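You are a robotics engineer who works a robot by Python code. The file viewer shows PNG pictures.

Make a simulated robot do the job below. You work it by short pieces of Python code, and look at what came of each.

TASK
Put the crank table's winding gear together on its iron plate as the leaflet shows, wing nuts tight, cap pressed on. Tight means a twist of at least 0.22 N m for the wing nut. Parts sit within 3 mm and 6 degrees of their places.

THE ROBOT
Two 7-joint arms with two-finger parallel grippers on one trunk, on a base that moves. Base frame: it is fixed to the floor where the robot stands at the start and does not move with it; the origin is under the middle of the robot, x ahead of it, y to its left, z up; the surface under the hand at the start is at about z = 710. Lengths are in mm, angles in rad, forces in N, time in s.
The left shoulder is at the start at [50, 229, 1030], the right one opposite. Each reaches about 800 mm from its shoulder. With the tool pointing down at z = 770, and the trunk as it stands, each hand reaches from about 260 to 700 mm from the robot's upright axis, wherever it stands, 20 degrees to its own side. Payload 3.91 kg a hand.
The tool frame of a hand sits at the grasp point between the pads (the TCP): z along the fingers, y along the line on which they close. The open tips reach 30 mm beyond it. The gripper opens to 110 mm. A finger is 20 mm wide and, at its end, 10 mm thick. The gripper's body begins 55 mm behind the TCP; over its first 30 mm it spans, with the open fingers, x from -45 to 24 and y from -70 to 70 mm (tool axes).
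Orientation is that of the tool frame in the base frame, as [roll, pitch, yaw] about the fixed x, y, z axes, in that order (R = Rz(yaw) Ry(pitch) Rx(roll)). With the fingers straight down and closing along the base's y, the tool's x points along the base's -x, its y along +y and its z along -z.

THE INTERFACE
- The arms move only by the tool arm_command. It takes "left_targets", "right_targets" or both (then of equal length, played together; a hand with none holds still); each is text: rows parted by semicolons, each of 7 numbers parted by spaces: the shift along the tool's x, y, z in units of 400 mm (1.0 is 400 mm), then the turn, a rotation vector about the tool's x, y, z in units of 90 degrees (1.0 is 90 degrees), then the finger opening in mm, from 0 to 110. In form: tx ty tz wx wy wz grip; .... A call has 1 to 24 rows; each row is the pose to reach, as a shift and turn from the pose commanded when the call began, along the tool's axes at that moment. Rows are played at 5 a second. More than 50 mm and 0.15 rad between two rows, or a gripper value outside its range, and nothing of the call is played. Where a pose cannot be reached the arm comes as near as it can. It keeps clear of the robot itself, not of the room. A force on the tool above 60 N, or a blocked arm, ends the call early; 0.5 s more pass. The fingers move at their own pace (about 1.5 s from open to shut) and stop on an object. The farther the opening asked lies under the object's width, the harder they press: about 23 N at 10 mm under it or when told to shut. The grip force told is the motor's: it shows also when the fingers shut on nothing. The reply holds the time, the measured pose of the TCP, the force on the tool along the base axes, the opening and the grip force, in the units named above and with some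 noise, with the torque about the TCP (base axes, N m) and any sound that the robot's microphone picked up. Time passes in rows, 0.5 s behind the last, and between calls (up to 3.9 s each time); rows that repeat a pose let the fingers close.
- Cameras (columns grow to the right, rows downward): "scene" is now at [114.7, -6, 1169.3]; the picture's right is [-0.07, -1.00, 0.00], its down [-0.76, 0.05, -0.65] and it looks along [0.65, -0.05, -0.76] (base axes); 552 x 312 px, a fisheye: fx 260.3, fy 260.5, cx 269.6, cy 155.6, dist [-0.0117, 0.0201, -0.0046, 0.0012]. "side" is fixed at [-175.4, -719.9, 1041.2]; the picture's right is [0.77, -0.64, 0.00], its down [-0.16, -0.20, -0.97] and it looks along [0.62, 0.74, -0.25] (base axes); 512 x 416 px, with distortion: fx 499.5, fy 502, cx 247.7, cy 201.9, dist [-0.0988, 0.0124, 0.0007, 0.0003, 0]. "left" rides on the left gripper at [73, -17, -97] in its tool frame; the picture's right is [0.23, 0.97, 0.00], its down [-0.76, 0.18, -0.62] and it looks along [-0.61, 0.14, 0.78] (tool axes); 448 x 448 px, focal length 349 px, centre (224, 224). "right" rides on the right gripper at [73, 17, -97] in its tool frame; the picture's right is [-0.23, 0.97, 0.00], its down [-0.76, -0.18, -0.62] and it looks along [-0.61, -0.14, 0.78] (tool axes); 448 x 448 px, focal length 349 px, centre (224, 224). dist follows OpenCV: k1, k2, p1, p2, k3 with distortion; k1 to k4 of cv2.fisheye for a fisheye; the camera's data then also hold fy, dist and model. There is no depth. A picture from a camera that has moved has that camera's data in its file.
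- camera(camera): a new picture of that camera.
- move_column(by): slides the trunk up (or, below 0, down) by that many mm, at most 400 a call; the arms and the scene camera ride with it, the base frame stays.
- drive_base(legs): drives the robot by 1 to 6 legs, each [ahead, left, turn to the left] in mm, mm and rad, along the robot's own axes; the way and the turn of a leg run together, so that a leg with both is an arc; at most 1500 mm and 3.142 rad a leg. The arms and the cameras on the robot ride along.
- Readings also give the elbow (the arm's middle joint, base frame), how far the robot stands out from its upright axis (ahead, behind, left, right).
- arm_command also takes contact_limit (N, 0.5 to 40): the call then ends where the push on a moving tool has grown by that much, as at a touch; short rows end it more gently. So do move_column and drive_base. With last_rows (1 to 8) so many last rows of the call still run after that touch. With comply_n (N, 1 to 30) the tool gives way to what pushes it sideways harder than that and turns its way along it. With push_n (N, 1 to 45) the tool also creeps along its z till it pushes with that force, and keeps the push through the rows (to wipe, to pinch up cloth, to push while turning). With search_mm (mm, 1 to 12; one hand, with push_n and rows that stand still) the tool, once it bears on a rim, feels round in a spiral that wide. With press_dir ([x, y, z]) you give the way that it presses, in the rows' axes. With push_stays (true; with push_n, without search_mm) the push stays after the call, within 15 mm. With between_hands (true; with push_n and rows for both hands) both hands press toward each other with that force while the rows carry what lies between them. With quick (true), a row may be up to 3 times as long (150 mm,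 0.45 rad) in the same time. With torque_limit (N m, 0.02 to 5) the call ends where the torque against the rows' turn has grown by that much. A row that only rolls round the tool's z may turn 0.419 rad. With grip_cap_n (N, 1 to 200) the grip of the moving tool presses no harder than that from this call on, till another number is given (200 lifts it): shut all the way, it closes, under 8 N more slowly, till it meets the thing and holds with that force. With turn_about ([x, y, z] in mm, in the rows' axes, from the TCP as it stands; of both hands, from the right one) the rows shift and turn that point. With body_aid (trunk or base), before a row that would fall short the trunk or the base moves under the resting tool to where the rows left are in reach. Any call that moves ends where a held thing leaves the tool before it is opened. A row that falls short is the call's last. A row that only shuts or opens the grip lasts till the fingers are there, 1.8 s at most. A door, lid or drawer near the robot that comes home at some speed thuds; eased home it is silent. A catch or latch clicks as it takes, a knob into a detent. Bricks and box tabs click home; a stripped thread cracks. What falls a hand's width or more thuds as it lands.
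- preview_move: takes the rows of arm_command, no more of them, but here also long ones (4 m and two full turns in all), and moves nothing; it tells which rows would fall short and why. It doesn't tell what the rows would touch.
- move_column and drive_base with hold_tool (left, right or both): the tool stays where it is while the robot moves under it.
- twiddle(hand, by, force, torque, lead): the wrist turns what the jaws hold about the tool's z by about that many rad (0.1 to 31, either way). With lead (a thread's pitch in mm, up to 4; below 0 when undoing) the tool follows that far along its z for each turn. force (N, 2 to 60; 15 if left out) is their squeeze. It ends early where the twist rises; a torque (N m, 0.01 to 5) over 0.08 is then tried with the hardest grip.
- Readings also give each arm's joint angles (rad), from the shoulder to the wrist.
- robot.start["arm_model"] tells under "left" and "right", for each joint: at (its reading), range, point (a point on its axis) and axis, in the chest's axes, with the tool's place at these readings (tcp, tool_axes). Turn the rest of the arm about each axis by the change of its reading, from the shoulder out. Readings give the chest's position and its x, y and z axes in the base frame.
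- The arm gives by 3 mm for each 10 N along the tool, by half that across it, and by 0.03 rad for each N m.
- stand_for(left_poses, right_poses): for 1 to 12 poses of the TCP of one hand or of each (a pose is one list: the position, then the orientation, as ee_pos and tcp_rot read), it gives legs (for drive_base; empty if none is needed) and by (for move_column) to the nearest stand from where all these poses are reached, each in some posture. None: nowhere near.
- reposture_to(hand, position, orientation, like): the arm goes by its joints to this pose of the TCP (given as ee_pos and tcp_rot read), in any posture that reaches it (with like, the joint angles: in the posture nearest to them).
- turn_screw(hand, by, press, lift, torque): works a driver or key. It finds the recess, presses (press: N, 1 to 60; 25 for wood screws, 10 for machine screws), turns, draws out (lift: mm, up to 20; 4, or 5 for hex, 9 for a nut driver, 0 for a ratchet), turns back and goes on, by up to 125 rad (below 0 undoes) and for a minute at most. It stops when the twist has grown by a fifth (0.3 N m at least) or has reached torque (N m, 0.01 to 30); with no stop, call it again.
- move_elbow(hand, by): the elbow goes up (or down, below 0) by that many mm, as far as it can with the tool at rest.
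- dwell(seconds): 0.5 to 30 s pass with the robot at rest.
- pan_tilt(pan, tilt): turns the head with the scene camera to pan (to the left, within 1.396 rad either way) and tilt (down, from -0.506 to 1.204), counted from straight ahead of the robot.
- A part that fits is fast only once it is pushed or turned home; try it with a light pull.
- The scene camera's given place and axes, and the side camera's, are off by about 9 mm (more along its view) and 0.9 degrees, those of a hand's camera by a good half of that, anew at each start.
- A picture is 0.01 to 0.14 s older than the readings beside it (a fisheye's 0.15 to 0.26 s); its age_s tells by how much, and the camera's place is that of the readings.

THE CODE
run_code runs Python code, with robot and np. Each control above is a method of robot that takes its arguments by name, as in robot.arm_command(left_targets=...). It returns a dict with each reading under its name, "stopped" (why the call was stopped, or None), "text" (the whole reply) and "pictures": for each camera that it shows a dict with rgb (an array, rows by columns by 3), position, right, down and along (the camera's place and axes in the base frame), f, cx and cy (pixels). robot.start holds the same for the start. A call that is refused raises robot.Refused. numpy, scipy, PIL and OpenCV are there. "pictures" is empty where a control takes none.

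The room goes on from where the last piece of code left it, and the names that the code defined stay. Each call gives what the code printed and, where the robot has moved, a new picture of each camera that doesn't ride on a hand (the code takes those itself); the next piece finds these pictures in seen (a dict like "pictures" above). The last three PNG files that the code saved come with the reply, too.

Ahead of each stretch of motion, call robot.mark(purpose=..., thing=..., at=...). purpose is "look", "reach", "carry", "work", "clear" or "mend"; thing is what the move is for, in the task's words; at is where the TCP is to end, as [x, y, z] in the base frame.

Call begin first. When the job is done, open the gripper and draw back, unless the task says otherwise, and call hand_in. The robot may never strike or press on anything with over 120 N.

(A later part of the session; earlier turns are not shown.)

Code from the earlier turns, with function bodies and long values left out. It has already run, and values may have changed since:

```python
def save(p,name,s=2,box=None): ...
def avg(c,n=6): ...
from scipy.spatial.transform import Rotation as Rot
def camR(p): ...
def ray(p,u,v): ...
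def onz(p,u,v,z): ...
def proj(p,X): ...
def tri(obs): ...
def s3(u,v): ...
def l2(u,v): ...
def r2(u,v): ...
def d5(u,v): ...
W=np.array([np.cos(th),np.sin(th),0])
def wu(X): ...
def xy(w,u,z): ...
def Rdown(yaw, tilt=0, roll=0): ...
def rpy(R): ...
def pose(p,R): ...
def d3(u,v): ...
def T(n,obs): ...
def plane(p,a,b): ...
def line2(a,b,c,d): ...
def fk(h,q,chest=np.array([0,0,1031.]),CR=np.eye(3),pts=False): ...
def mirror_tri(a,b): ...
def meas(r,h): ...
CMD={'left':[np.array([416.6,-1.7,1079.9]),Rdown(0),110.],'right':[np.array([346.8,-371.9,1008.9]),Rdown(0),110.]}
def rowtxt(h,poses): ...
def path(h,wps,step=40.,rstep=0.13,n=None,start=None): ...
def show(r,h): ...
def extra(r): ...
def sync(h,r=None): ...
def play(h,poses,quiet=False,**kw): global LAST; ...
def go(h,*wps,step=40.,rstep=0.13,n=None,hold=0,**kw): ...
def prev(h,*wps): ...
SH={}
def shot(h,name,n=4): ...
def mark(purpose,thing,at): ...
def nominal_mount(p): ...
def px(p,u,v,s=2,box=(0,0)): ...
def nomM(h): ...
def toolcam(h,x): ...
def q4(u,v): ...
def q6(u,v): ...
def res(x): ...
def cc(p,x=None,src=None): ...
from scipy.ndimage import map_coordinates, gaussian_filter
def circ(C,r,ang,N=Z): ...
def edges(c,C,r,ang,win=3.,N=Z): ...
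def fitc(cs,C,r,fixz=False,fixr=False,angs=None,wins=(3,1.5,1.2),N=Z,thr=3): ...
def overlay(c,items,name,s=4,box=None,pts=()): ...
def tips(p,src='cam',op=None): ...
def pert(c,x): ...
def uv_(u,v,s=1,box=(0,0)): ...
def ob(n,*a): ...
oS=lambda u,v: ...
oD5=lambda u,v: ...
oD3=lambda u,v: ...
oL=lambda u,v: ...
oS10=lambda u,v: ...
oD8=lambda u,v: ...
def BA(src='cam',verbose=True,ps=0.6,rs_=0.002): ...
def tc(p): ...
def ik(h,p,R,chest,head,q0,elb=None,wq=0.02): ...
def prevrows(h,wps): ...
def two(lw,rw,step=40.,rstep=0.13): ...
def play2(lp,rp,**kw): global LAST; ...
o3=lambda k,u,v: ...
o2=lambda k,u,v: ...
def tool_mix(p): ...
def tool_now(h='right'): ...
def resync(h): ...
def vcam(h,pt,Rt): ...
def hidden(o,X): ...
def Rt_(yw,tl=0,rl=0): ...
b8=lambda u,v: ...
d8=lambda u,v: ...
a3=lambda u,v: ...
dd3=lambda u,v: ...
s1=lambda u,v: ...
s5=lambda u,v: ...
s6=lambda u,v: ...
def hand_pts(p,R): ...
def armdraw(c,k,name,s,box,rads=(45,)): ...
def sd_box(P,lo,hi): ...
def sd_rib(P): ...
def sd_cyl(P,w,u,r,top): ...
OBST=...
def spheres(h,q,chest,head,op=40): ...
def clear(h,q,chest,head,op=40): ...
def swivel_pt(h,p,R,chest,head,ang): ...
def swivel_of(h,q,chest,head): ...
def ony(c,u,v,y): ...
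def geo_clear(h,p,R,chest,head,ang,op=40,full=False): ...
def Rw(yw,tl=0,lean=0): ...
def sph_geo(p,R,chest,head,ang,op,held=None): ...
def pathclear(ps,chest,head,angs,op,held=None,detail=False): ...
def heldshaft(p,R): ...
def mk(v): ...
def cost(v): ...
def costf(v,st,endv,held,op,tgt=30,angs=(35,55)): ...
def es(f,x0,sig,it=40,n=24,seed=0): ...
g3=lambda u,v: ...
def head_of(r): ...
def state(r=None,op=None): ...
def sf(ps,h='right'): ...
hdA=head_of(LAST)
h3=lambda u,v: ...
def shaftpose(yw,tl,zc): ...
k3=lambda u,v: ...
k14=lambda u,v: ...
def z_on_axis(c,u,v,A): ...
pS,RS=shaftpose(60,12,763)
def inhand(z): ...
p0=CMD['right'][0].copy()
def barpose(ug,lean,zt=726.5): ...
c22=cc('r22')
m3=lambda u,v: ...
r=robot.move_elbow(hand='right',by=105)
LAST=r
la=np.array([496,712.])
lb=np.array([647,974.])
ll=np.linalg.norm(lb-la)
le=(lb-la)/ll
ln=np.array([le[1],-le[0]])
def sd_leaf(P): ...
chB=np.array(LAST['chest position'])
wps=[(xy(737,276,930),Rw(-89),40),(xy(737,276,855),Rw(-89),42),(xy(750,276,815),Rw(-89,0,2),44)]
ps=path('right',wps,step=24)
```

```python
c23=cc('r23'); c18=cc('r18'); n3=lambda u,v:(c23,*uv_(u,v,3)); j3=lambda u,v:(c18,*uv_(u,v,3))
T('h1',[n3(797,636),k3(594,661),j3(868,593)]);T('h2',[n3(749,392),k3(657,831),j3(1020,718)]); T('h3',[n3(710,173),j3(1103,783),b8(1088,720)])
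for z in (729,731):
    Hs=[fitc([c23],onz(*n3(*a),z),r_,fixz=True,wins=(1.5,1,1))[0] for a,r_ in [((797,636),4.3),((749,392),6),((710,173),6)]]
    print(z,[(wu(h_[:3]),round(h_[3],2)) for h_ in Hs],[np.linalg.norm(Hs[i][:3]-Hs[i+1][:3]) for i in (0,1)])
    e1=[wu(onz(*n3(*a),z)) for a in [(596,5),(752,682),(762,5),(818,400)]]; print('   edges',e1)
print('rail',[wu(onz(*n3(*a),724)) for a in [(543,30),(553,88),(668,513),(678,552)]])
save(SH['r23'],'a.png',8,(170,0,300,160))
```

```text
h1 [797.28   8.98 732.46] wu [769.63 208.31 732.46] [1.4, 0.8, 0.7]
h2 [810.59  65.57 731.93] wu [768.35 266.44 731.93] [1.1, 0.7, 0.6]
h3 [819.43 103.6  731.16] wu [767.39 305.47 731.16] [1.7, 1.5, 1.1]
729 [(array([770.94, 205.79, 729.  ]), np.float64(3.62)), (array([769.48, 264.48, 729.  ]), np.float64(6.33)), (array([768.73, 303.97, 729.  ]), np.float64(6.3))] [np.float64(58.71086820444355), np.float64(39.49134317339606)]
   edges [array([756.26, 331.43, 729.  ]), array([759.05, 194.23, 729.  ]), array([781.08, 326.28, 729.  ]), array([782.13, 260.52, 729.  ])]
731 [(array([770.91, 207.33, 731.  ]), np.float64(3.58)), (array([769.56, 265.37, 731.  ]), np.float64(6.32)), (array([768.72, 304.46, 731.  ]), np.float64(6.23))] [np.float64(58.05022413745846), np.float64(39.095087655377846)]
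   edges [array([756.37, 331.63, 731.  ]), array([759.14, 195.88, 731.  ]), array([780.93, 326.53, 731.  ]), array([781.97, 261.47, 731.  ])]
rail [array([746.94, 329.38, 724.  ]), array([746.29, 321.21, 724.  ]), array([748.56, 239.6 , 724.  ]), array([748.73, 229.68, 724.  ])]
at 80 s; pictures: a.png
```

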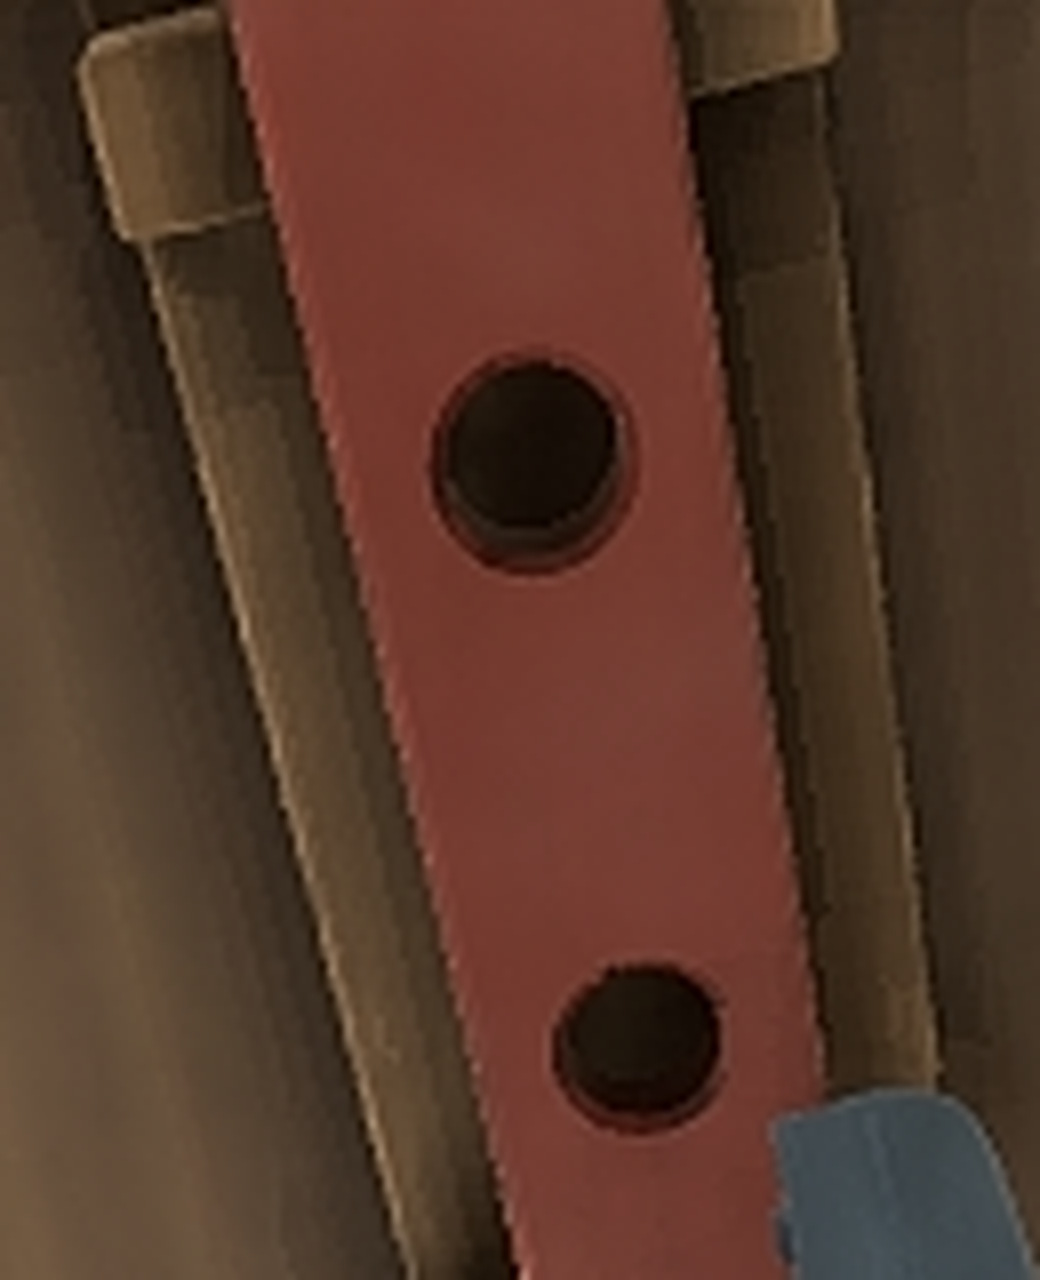

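```python
off=CMD['right'][0]-tool_mix(SH['r23'])[0]; print(off)
RB=Rw(-88.8,0,3); pB=xy(769.3,279,722.8)-30*RB[:,2]+off
print([geo_clear('right',pB-off,RB,chB,hdA,a,40,True) for a in (22,30)])
ps=path('right',[(pB+[0,0,24]-3*W,RB,44),(pB,RB,38)],step=14)
print(pathclear([(a-off,b,c) for a,b,c in ps],chB,hdA,(22,),40,None,True))
r=play('right',ps+[(pB,RB,8)]); state()
p=shot('right','r24',6); save(p,'a.png',3); save(avg('side'),'b.png',8,(300,20,400,220))
```

```text
[-0.88  1.43  0.67]
[([(13, 'leaf'), (15, 'sill'), (25, 'orange')], 577), ([(15, 'sill'), (16, 'leaf'), (25, 'orange')], 577)]
[(30, 'sill'), (25, 'sill'), (20, 'sill'), (18, 'sill'), (17, 'sill'), (16, 'sill'), (13, 'leaf')]
t 82.6 stopped None | pos [810.8  78.9 752.4] wu [765.22 279.39 752.4 ] err [-1.45 -0.42 -1.03] rot err [-0.   3.9 -0.6] | F [1.2, -1.3, -0.1] M [0.01, 0.0, 0.01] open 23.8 grip 22.7 | q [0.735, 1.129, -1.33, 0.808, 1.66, -0.929, 2.395] elbow wu [ 572.48  113.24 1110.6 ] chest [83.1, 122.9, 1220.9]
   >> right joints allow a turn about the tool's z of: [0.524, -5.411]
   >> stops so far: 2
   axis [  49.68  139.79 1220.9 ] phi 70.1 swivel 22 clear [(16, 'sill', 40), (17, 'leaf', 46), (24, 'orange', 20)]
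at 83 s; pictures: scene, side, a.png, b.png
```

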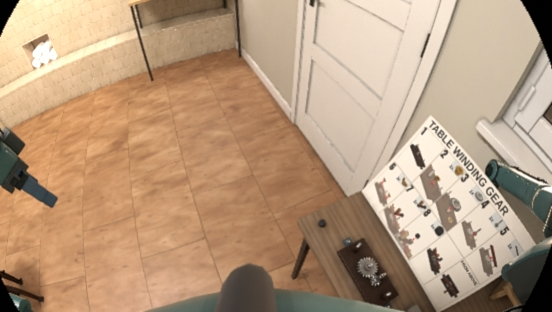

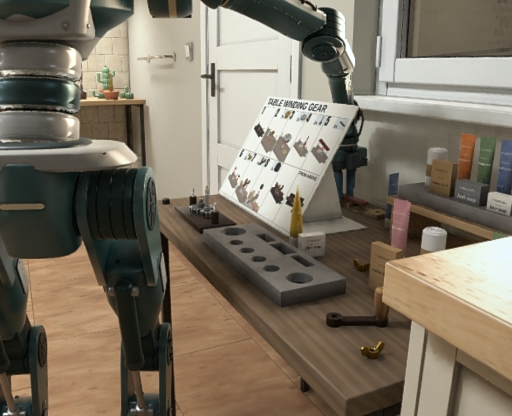

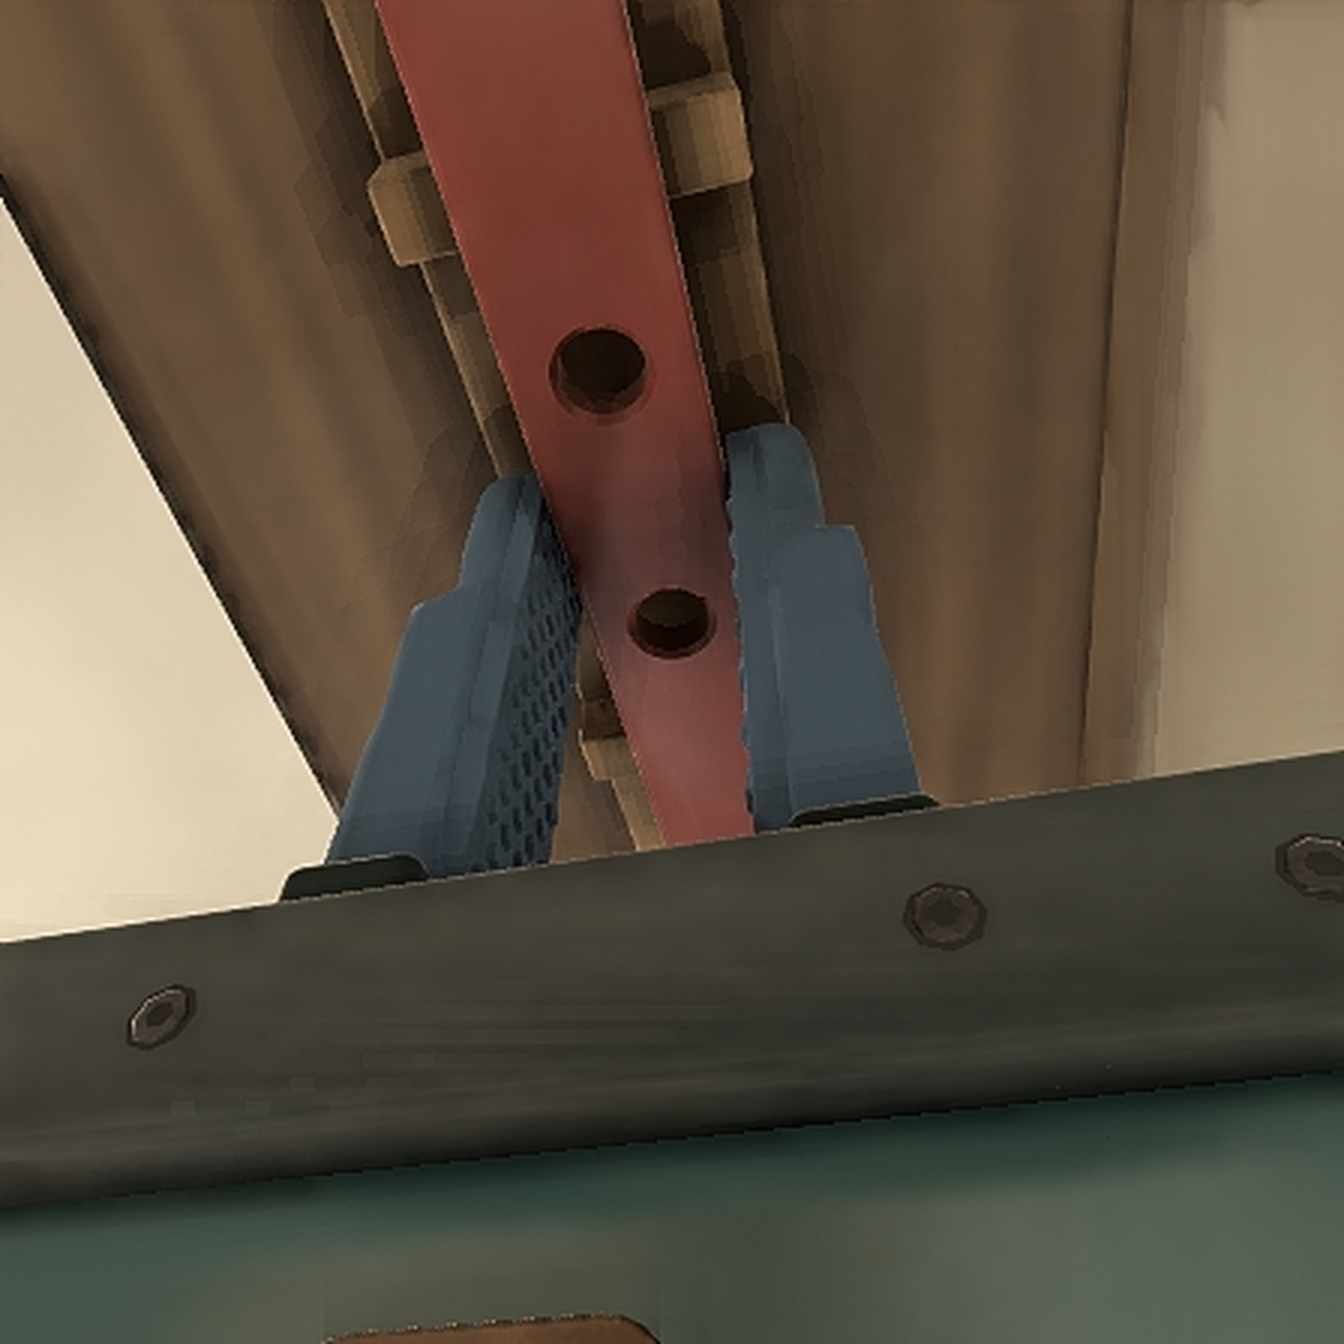

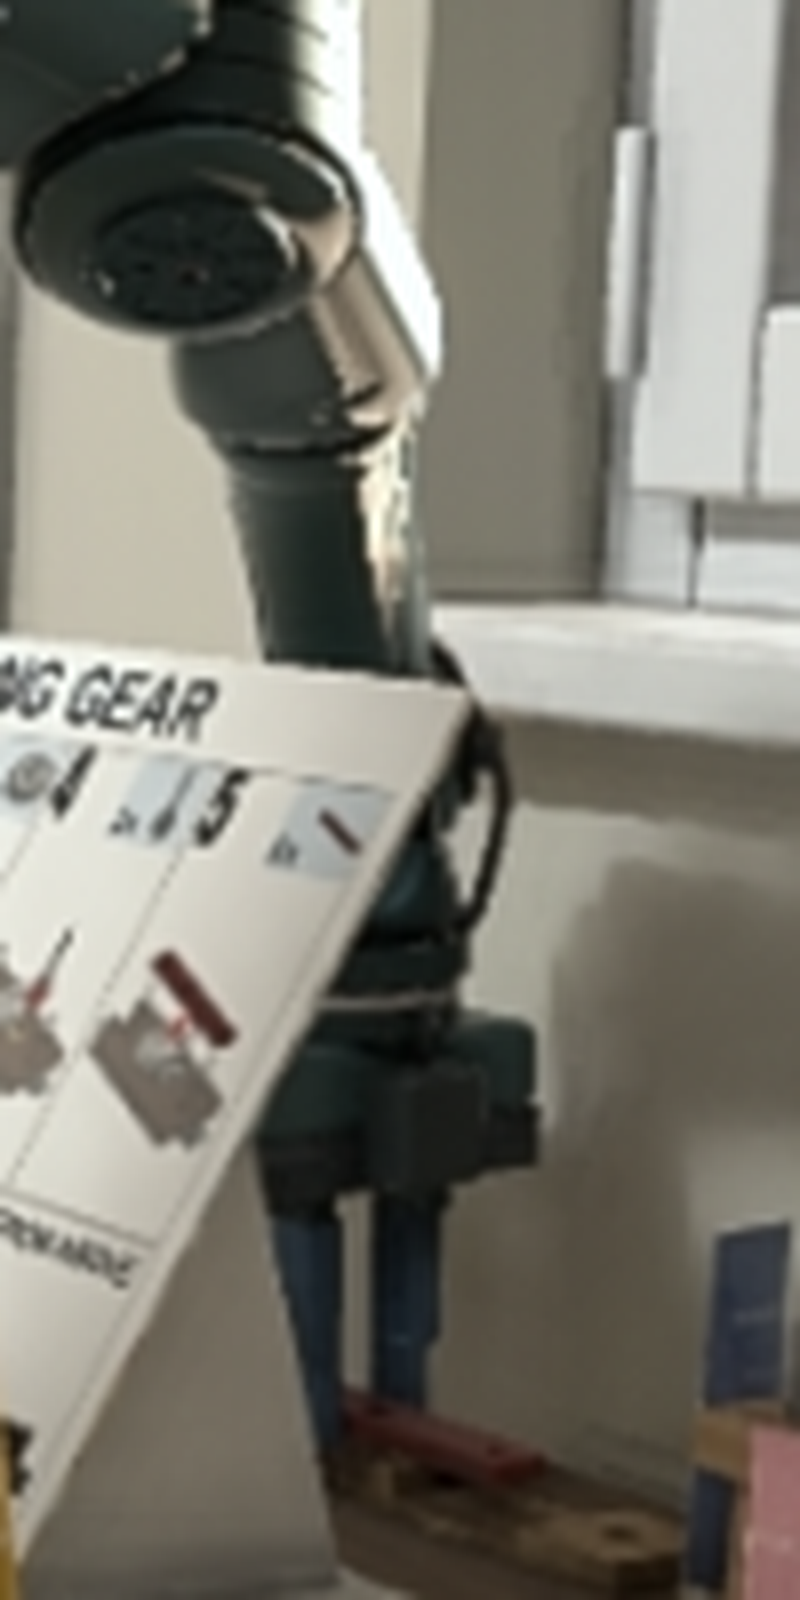

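```python
heldB=np.array([(x_,0,24,14) for x_ in np.linspace(-74,74,9)],float)
w1=[(xy(760,279,790),Rw(-88.8,0,2.5),8),(xy(746,279,822),Rw(-89,0,1.3),8),(xy(737,279,858),Rw(-89),8),(xy(736,279,940),Rw(-89),8),(xy(733,279,1020),Rw(-86),8),(xy(700,279,1048),Rw(-62),8),(xy(650,280,1048),Rw(-25),8)]
w2=[(xy(590,282,1040),Rw(15),8),(xy(520,285,985),Rw(52),8),(xy(450,288,915),Rw(78),8),(xy(398,289,872),Rw(89),8),(xy(384,289,856),Rw(90),8)]
psB=path('right',w1+w2,step=34,rstep=.135); print(len(psB))
for a,c_ in zip(psB,pathclear(psB,chB,hdA,(10,22),24,heldB,True)): print(wu(a[0]).round(),c_,round(swivel_pt('right',a[0],a[1],chB,hdA,0)[1]),end=' | ')
prev('right',*(w1+w2+[(xy(384,289,778),Rw(90),8)]))
```

```text
34
[765. 280. 767.] (15, 'leaf') 569 | [759. 279. 794.] (22, 'sill') 553 | [745. 279. 825.] (22, 'sill') 532 | [737. 279. 857.] (19, 'sill') 516 | [736. 279. 890.] (20, 'sill') 506 | [736. 279. 923.] (21, 'sill') 497 | [736. 279. 958.] (44, 'sill') 490 | [735. 279. 997.] (53, 'leaf') 485 | [ 733.  279. 1021.] (57, 'leaf') 482 | [ 725.  279. 1034.] (51, 'leaf') 475 | [ 713.  279. 1044.] (43, 'leaf') 464 | [ 701.  279. 1048.] (37, 'leaf') 453 | [ 691.  279. 1048.] (35, 'leaf') 443 | [ 681.  279. 1048.] (35, 'leaf') 434 | [ 670.  279. 1048.] (35, 'leaf') 425 | [ 660.  280. 1048.] (35, 'leaf') 416 | [ 650.  280. 1048.] (35, 'leaf') 406 | [ 639.  280. 1048.] (35, 'leaf') 397 | [ 628.  281. 1047.] (34, 'leaf') 387 | [ 617.  281. 1045.] (32, 'leaf') 377 | [ 605.  281. 1043.] (31, 'leaf') 367 | [ 593.  282. 1041.] (28, 'leaf') 356 | [ 580.  282. 1037.] (24, 'leaf') 346 | [ 567.  283. 1028.] (20, 'leaf') 335 | [ 553.  284. 1016.] (27, 'leaf') 323 | [ 539.  284. 1002.] (35, 'rib') 312 | [522. 285. 987.] (48, 'rib') 302 | [505. 286. 970.] (62, 'rib') 291 | [485. 287. 950.] (76, 'rib')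 282 | [463. 288. 927.] (92, 'rib') 275 | [440. 288. 906.] (109, 'rib') 270 | [413. 289. 886.] (122, 'rib') 267 | [393. 289. 866.] (105, 'rib') 269 | [384. 289. 856.] (98, 'rib') 272 | preview: every row is in reach
at 83 s; pictures: scene, side
```

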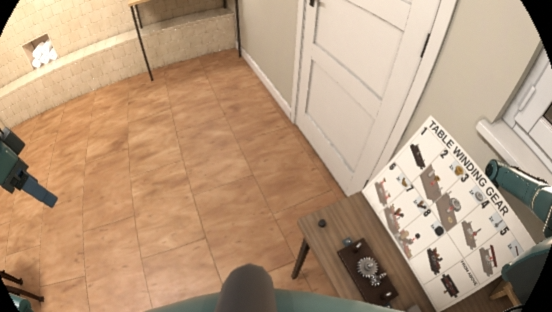

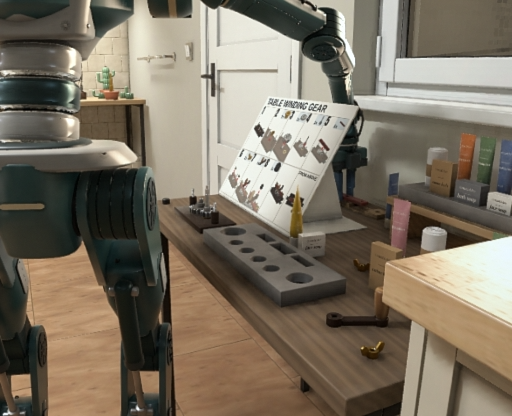

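```python
mark('carry','bridge bar',xy(384,289,779))
w2=[(xy(588,282,1045),Rw(15),8),(xy(520,285,992),Rw(52),8),(xy(460,288,915),Rw(80),8),(xy(425,289,852),Rw(90),8)]
ps=path('right',w1+w2,step=34,rstep=.135); print(len(ps),min(pathclear(ps,chB,hdA,(10,22),24,heldB,True)[2:]))
r=play('right',ps[:9]); state()
if not r['stopped'] and r['right_opening']>22:
    r=play('right',ps[9:]); state()
p=shot('right','r25',6); save(p,'a.png',3); save(avg('side'),'b.png',8,(160,130,280,240))
```

```text
34 (19, 'sill')
t 84.9 stopped None | pos [ 778.5   86.6 1019.6] wu [ 732.02  278.76 1019.6 ] err [-0.93 -0.   -0.88] rot err [-7.   0.7 -2. ] | F [-0.9, 0.6, -2.8] M [0.02, 0.0, 0.01] open 23.9 grip 23.0 | q [1.012, 1.574, -1.047, 1.456, 1.573, -1.543, 2.604] elbow wu [ 578.42   21.2  1217.3 ] chest [83.2, 122.9, 1220.9]
   >> right joints allow a turn about the tool's z of: [0.349, -5.585]
   >> stops so far: 2
   axis [  49.78  139.82 1220.9 ] phi 70.1 swivel 2 clear [(56, 'leaf', 28), (62, 'sill', 32), (65, 'wall', 8)]
t 90.2 stopped None | pos [489.7 169.6 861.8] wu [431.64 286.81 861.8 ] err [-0.29 -2.04 -2.82] rot err [-1.5  2.1  0.8] | F [0.1, 0.1, -3.0] M [0.01, -0.01, -0.04] open 23.9 grip 23.0 | q [0.775, 1.395, -1.421, 2.293, 1.028, -1.201, 0.674] elbow wu [ 583.45   55.66 1170.5 ] chest [82.0, 123.3, 1222.4]
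   >> right joints allow a turn about the tool's z of: [2.269, -3.665]
   >> stops so far: 2
t 90.7 stopped None | pos [482.6 172.2 850. ] wu [424.11 287.55 850.  ] err [-1.22 -1.18 -2.  ] rot err [-0.8  0.8 -3.1] | F [-0.5, 0.7, -2.6] M [0.0, 0.01, -0.02] open 23.9 grip 22.6 | q [0.752, 1.358, -1.438, 2.276, 0.983, -1.192, 0.675] elbow wu [ 587.43   64.64 1161.9 ] chest [82.2, 123.6, 1222.4]
   >> right joints allow a turn about the tool's z of: [2.269, -3.665]
   >> stops so far: 2
   axis [  48.63  140.24 1222.4 ] phi 70.1 swivel 10 clear [(98, 'rib', 24), (100, 'leaf', 28), (183, 'yellow', 20)]
at 91 s; pictures: scene, side, a.png, b.png
```

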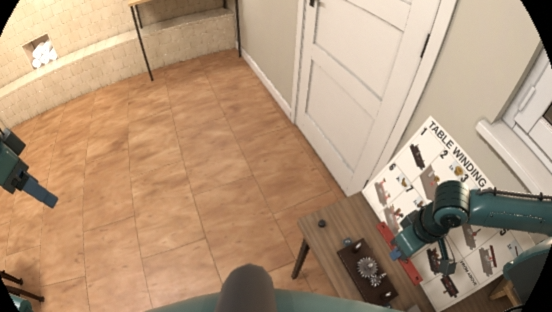

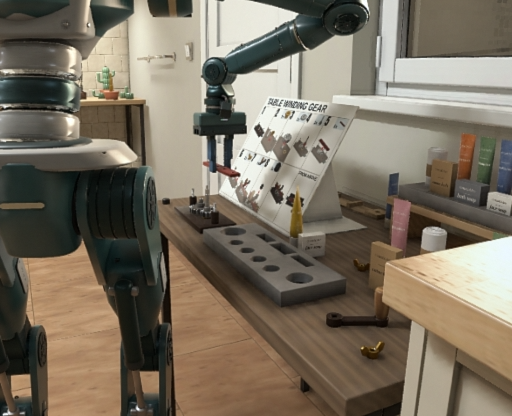

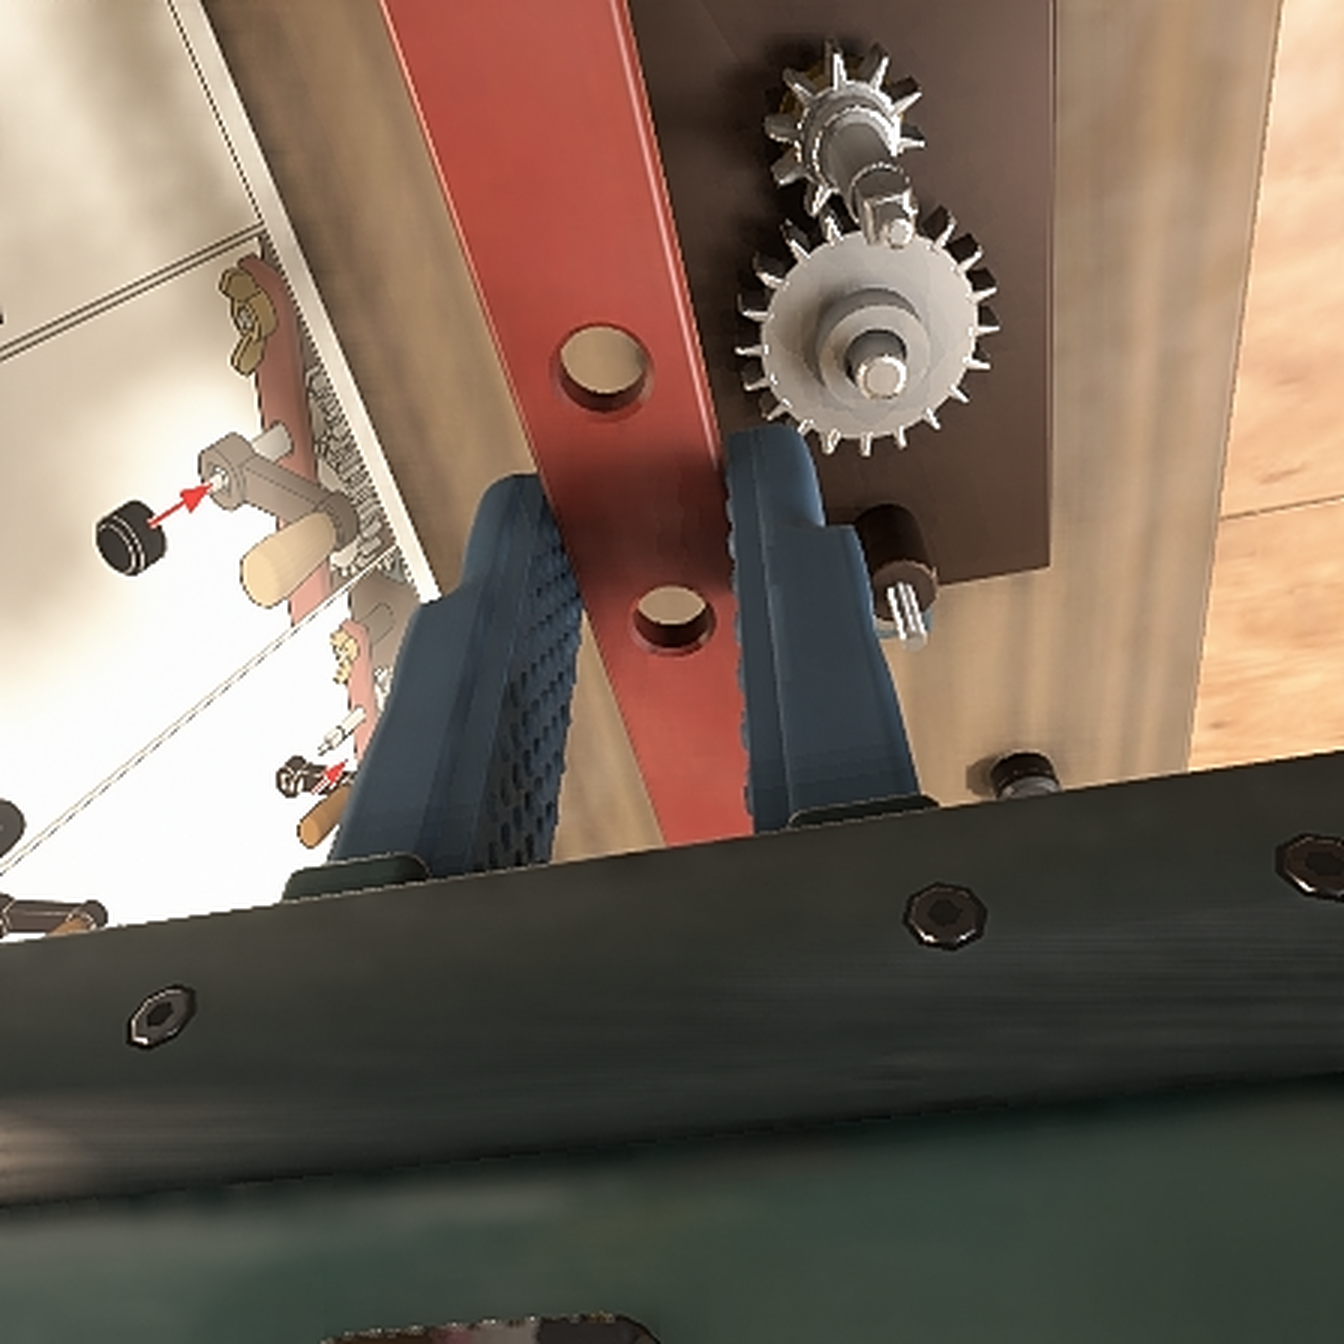

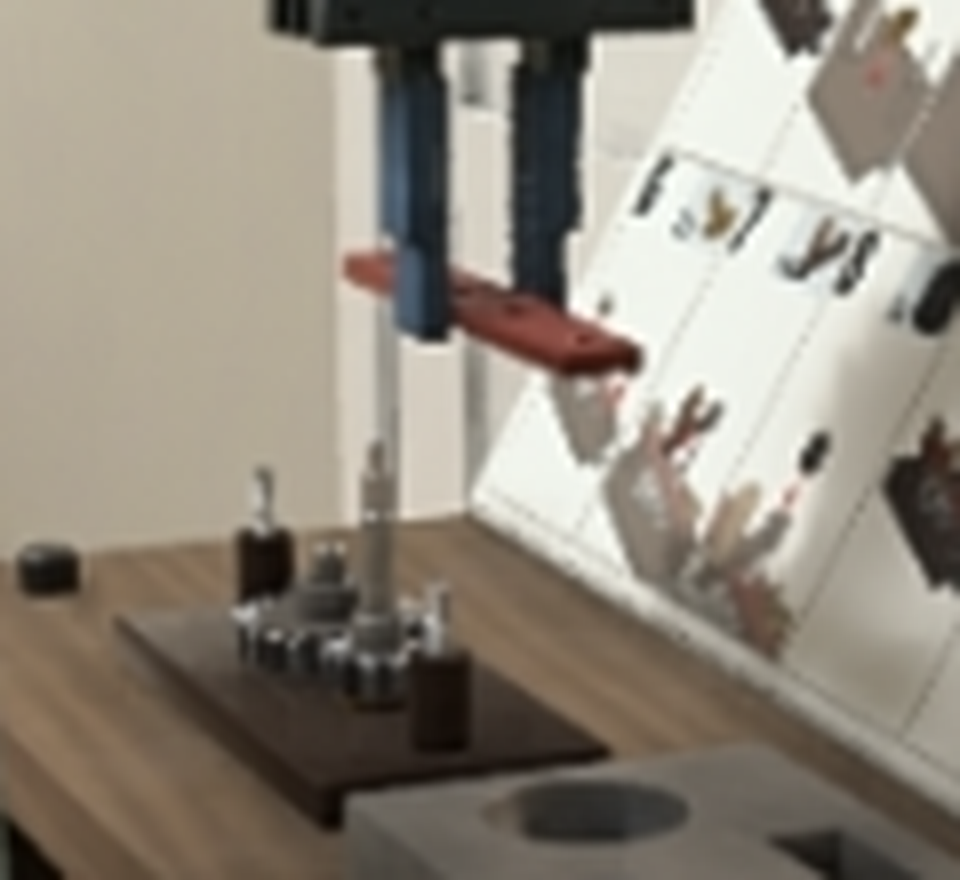

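```python
def line_edges(c,A,B,n=25,win=3.):
    img=gaussian_filter(c['rgb'].astype(float),(0.5,0.5,0)); a,b=np.array(A,float),np.array(B,float); t=(b-a)/np.linalg.norm(b-a); nn=np.array([t[1],-t[0]]); s=np.arange(-win,win+.01,.1); out=[]
    for k in np.linspace(0,1,n):
        q=a+(b-a)*k; g=0
        for e_ in (-1,0,1):
            pa=q+e_*t+np.outer(s+.5,nn); pb=q+e_*t+np.outer(s-.5,nn)
            g=g+np.sqrt(sum((map_coordinates(img[...,j],pa.T[::-1],order=3,prefilter=False)-map_coordinates(img[...,j],pb.T[::-1],order=3,prefilter=False))**2 for j in range(3)))
        out.append(q+s[np.argmax(g)]*nn)
    return np.array(out)
ct=tc('r25'); c25=cc('r25')
EL=np.vstack([line_edges(ct,uv_(383,9,3),uv_(532,455,3)),line_edges(ct,uv_(590,630,3),uv_(662,830,3),10)]); ER=line_edges(ct,uv_(631,9,3),uv_(716,415,3))
for z in (19.5,20.5,21.5):
    L_=np.array([onz(ct,*e,z) for e in EL]); R_=np.array([onz(ct,*e,z) for e in ER]); a=np.polyfit(L_[:,0],L_[:,1],1); b=np.polyfit(R_[:,0],R_[:,1],1)
    h1,e1=fitc([ct],onz(ct,*uv_(602,370,3),z),6.2,fixz=True,wins=(1.5,1,1)); h2,e2=fitc([ct],onz(ct,*uv_(673,621,3),z),6.2,fixz=True,wins=(1.5,1,1))
    print(z,'L',a*[1000,1],'R',b*[1000,1],h1,round(e1,2),h2,round(e2,2))
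ax,e=fitc([c25],onz(c25,*uv_(881,378,3),758.5),4,fixz=True,wins=(2,1,1)); print('axle',wu(ax[:3]),ax[3])
gd,e=fitc([c25],onz(c25,*uv_(868,332,3),738),22.4,fixz=True,wins=(2,1,1)); print('disc',wu(gd[:3]),gd[3],e)
hb,e=fitc([c25],onz(c25,*uv_(875,355,3),748),11,fixz=True,wins=(2,1,1)); print('hub',wu(hb[:3]),hb[3],e)
print('shaft top',wu(onz(c25,*uv_(899,231,3),796.5)),'studL',wu(onz(c25,*uv_(911,637,3),768)))
pe=line_edges(c25,uv_(1055,10,3),uv_(1050,555,3)); PE=np.array([wu(onz(c25,*e,723)) for e in pe]); print('plate edge',np.polyfit(PE[:,1],PE[:,0],1)*[1000,1])
for k,a,b in (('r21',(710,10),(1150,565)),('r20',(775,10),(1090,430)),('r14',(782,10),(1038,675))):
    c=cc(k); pe=line_edges(c,uv_(*a,3),uv_(*b,3)); PE=np.array([wu(onz(c,*e,723)) for e in pe]); print(k,np.polyfit(PE[:,1],PE[:,0],1)*[1000,1])
print('tool',wu(tool_mix(SH['r25'])[0]),Rot.from_matrix(tool_mix(SH['r25'])[1]@Rw(90).T).as_rotvec()*1000)
save(SH['r25'],'a.png',8,(170,0,340,230))
```

```text
19.5 L [  5.61 -11.39] R [ 4.08 12.26] [25.98  0.   19.5   6.46] 0.01 [-12.53   0.18  19.5    6.31] 0.13
20.5 L [  5.61 -11.65] R [ 4.08 12.19] [25.58 -0.17 20.5   6.51] 0.01 [-13.25   0.06  20.5    6.33] 0.12
21.5 L [  5.61 -11.91] R [ 4.08 12.12] [25.19 -0.32 21.5   6.55] 0.05 [-13.97  -0.1   21.5    6.38] 0.11
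axle [383.03 302.39 758.5 ] 4.139079395315504
disc [383.33 302.89 738.  ] 22.462885731630774 0.09528033810524084
hub [383.46 303.05 748.  ] 10.931768266870005 0.009629105397390952
shaft top [382.82 263.61 796.5 ] studL [384.04 359.37 768.  ]
plate edge [  8.92 338.93]
r21 [  1.76 342.07]
r20 [  4.79 340.36]
r14 [  3.9  339.95]
tool [424.15 287.55 849.73] [-0.21  0.85 -2.26]
at 91 s; pictures: a.png
```

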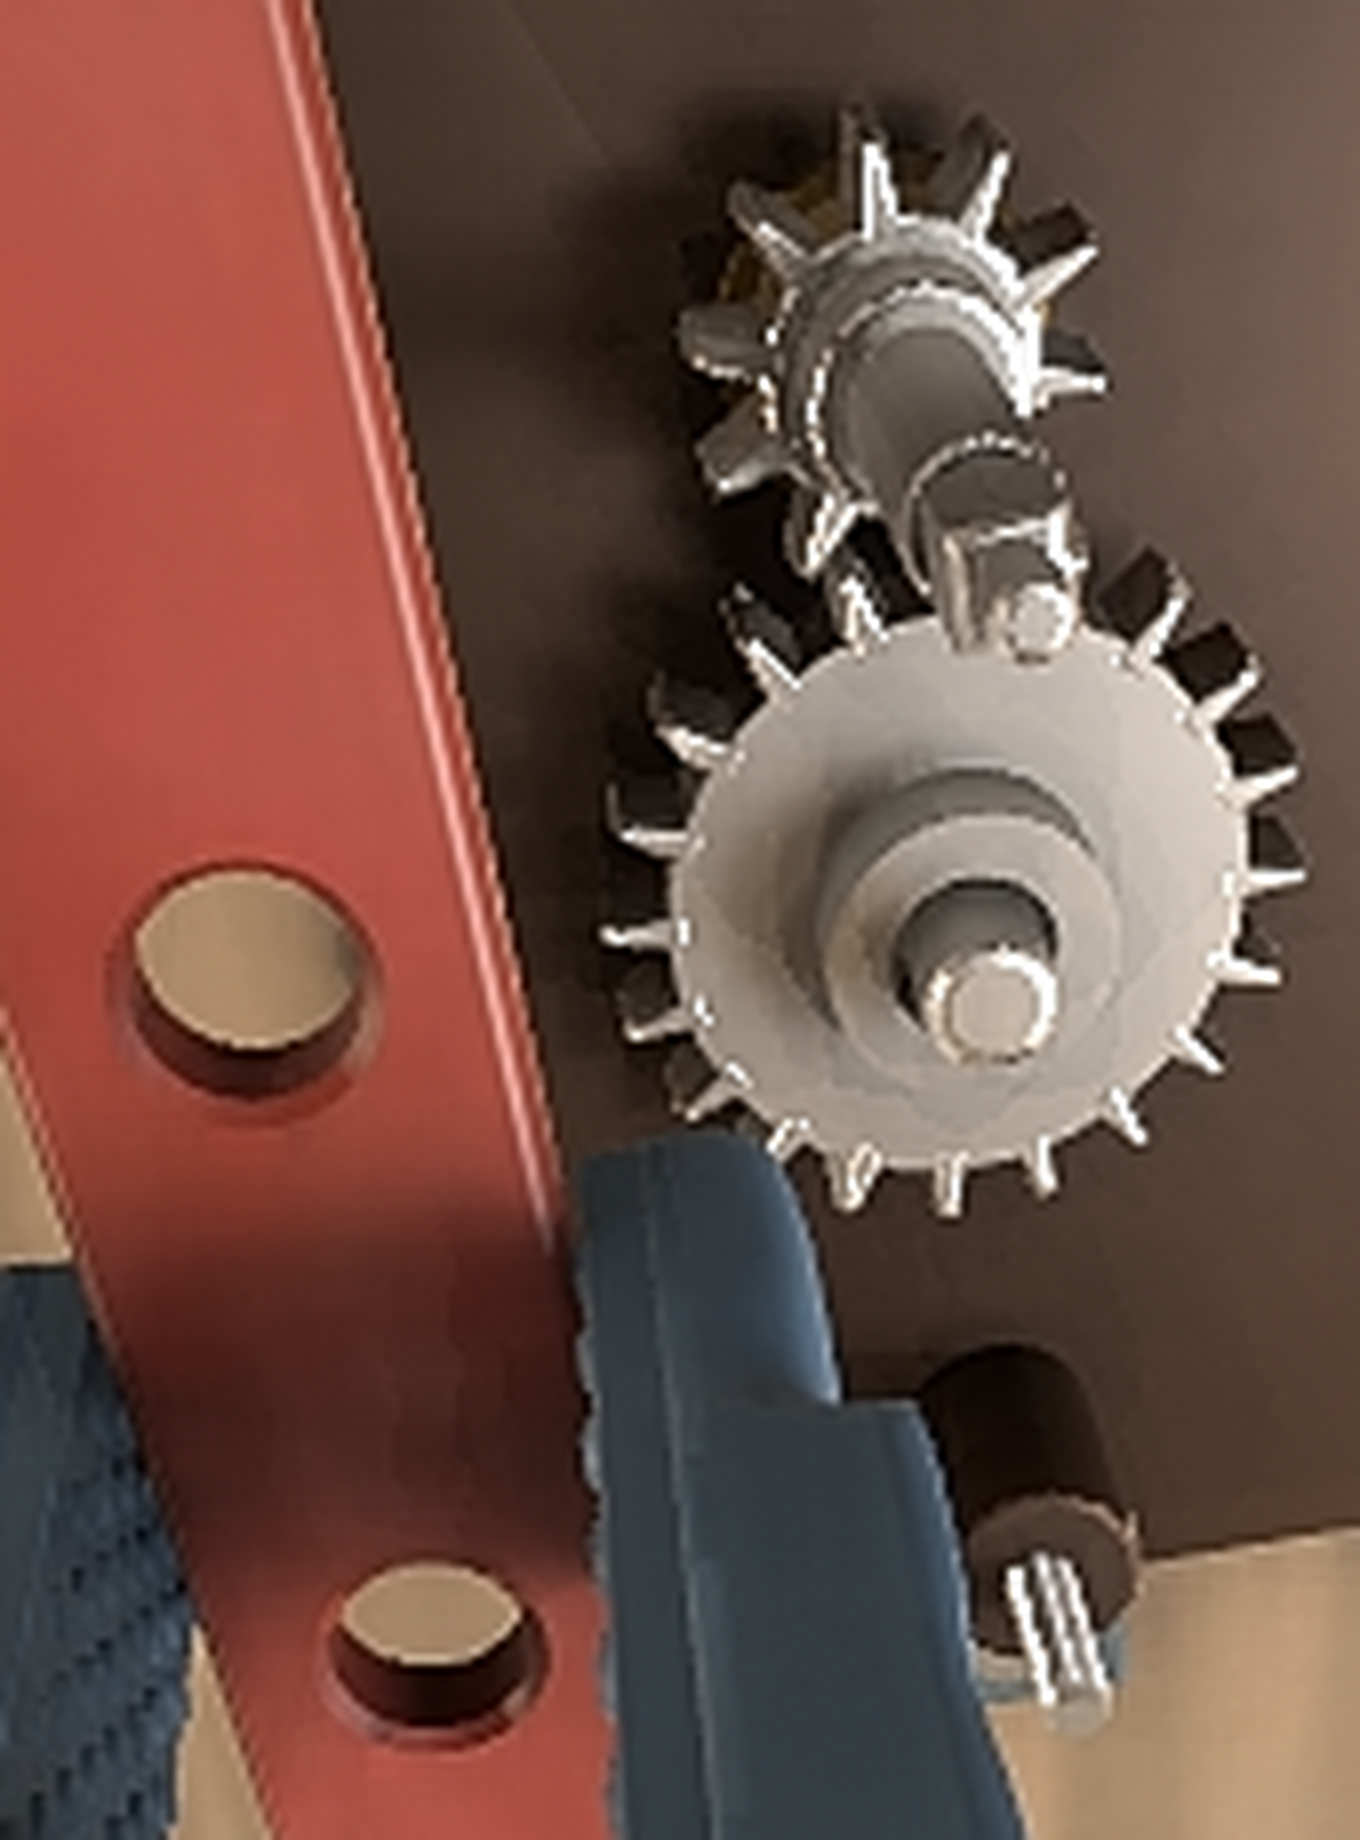

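```python
RP=Rot.from_euler('z',-0.0025).as_matrix()@CMD['right'][1]; pt,Rt=tool_mix(SH['r25'])
tg=CMD['right'][0]+xy(383.2,289.4,827.5)-pt
go('right',(tg+[0,0,14]+10*W,RP,8),(tg,RP,8),step=16)
p=shot('right','r26',6); c26=cc('r26'); pt,Rt=tool_mix(p); print(wu(pt))
H1=pt+Rt@np.array([25.65,0.15,20.3]); overlay(c26,[np.r_[H1[:2],796.5,2],np.r_[H1[:2],789.3,5],np.r_[H1[:2],778,5]],'a.png',12,(165,70,245,160)); save(p,'b.png',3)
```

```text
t 92.2 stopped None | pos [444.1 183.7 828.3] wu [383.96 289.04 828.3 ] err [-0.54 -1.72 -1.47] rot err [-0.8  0.8  1.4] | F [0.1, -0.1, -1.8] M [0.0, 0.01, -0.01] open 23.9 grip 22.8 | q [0.698, 1.227, -1.468, 2.285, 0.855, -1.241, 0.817] elbow wu [ 575.65   87.   1129.7 ] chest [82.1, 123.5, 1222.4]
   >> right joints allow a turn about the tool's z of: [2.269, -4.014]
   >> stops so far: 2
[383.99 289.01 828.42]
at 92 s; pictures: scene, side, a.png, b.png
```

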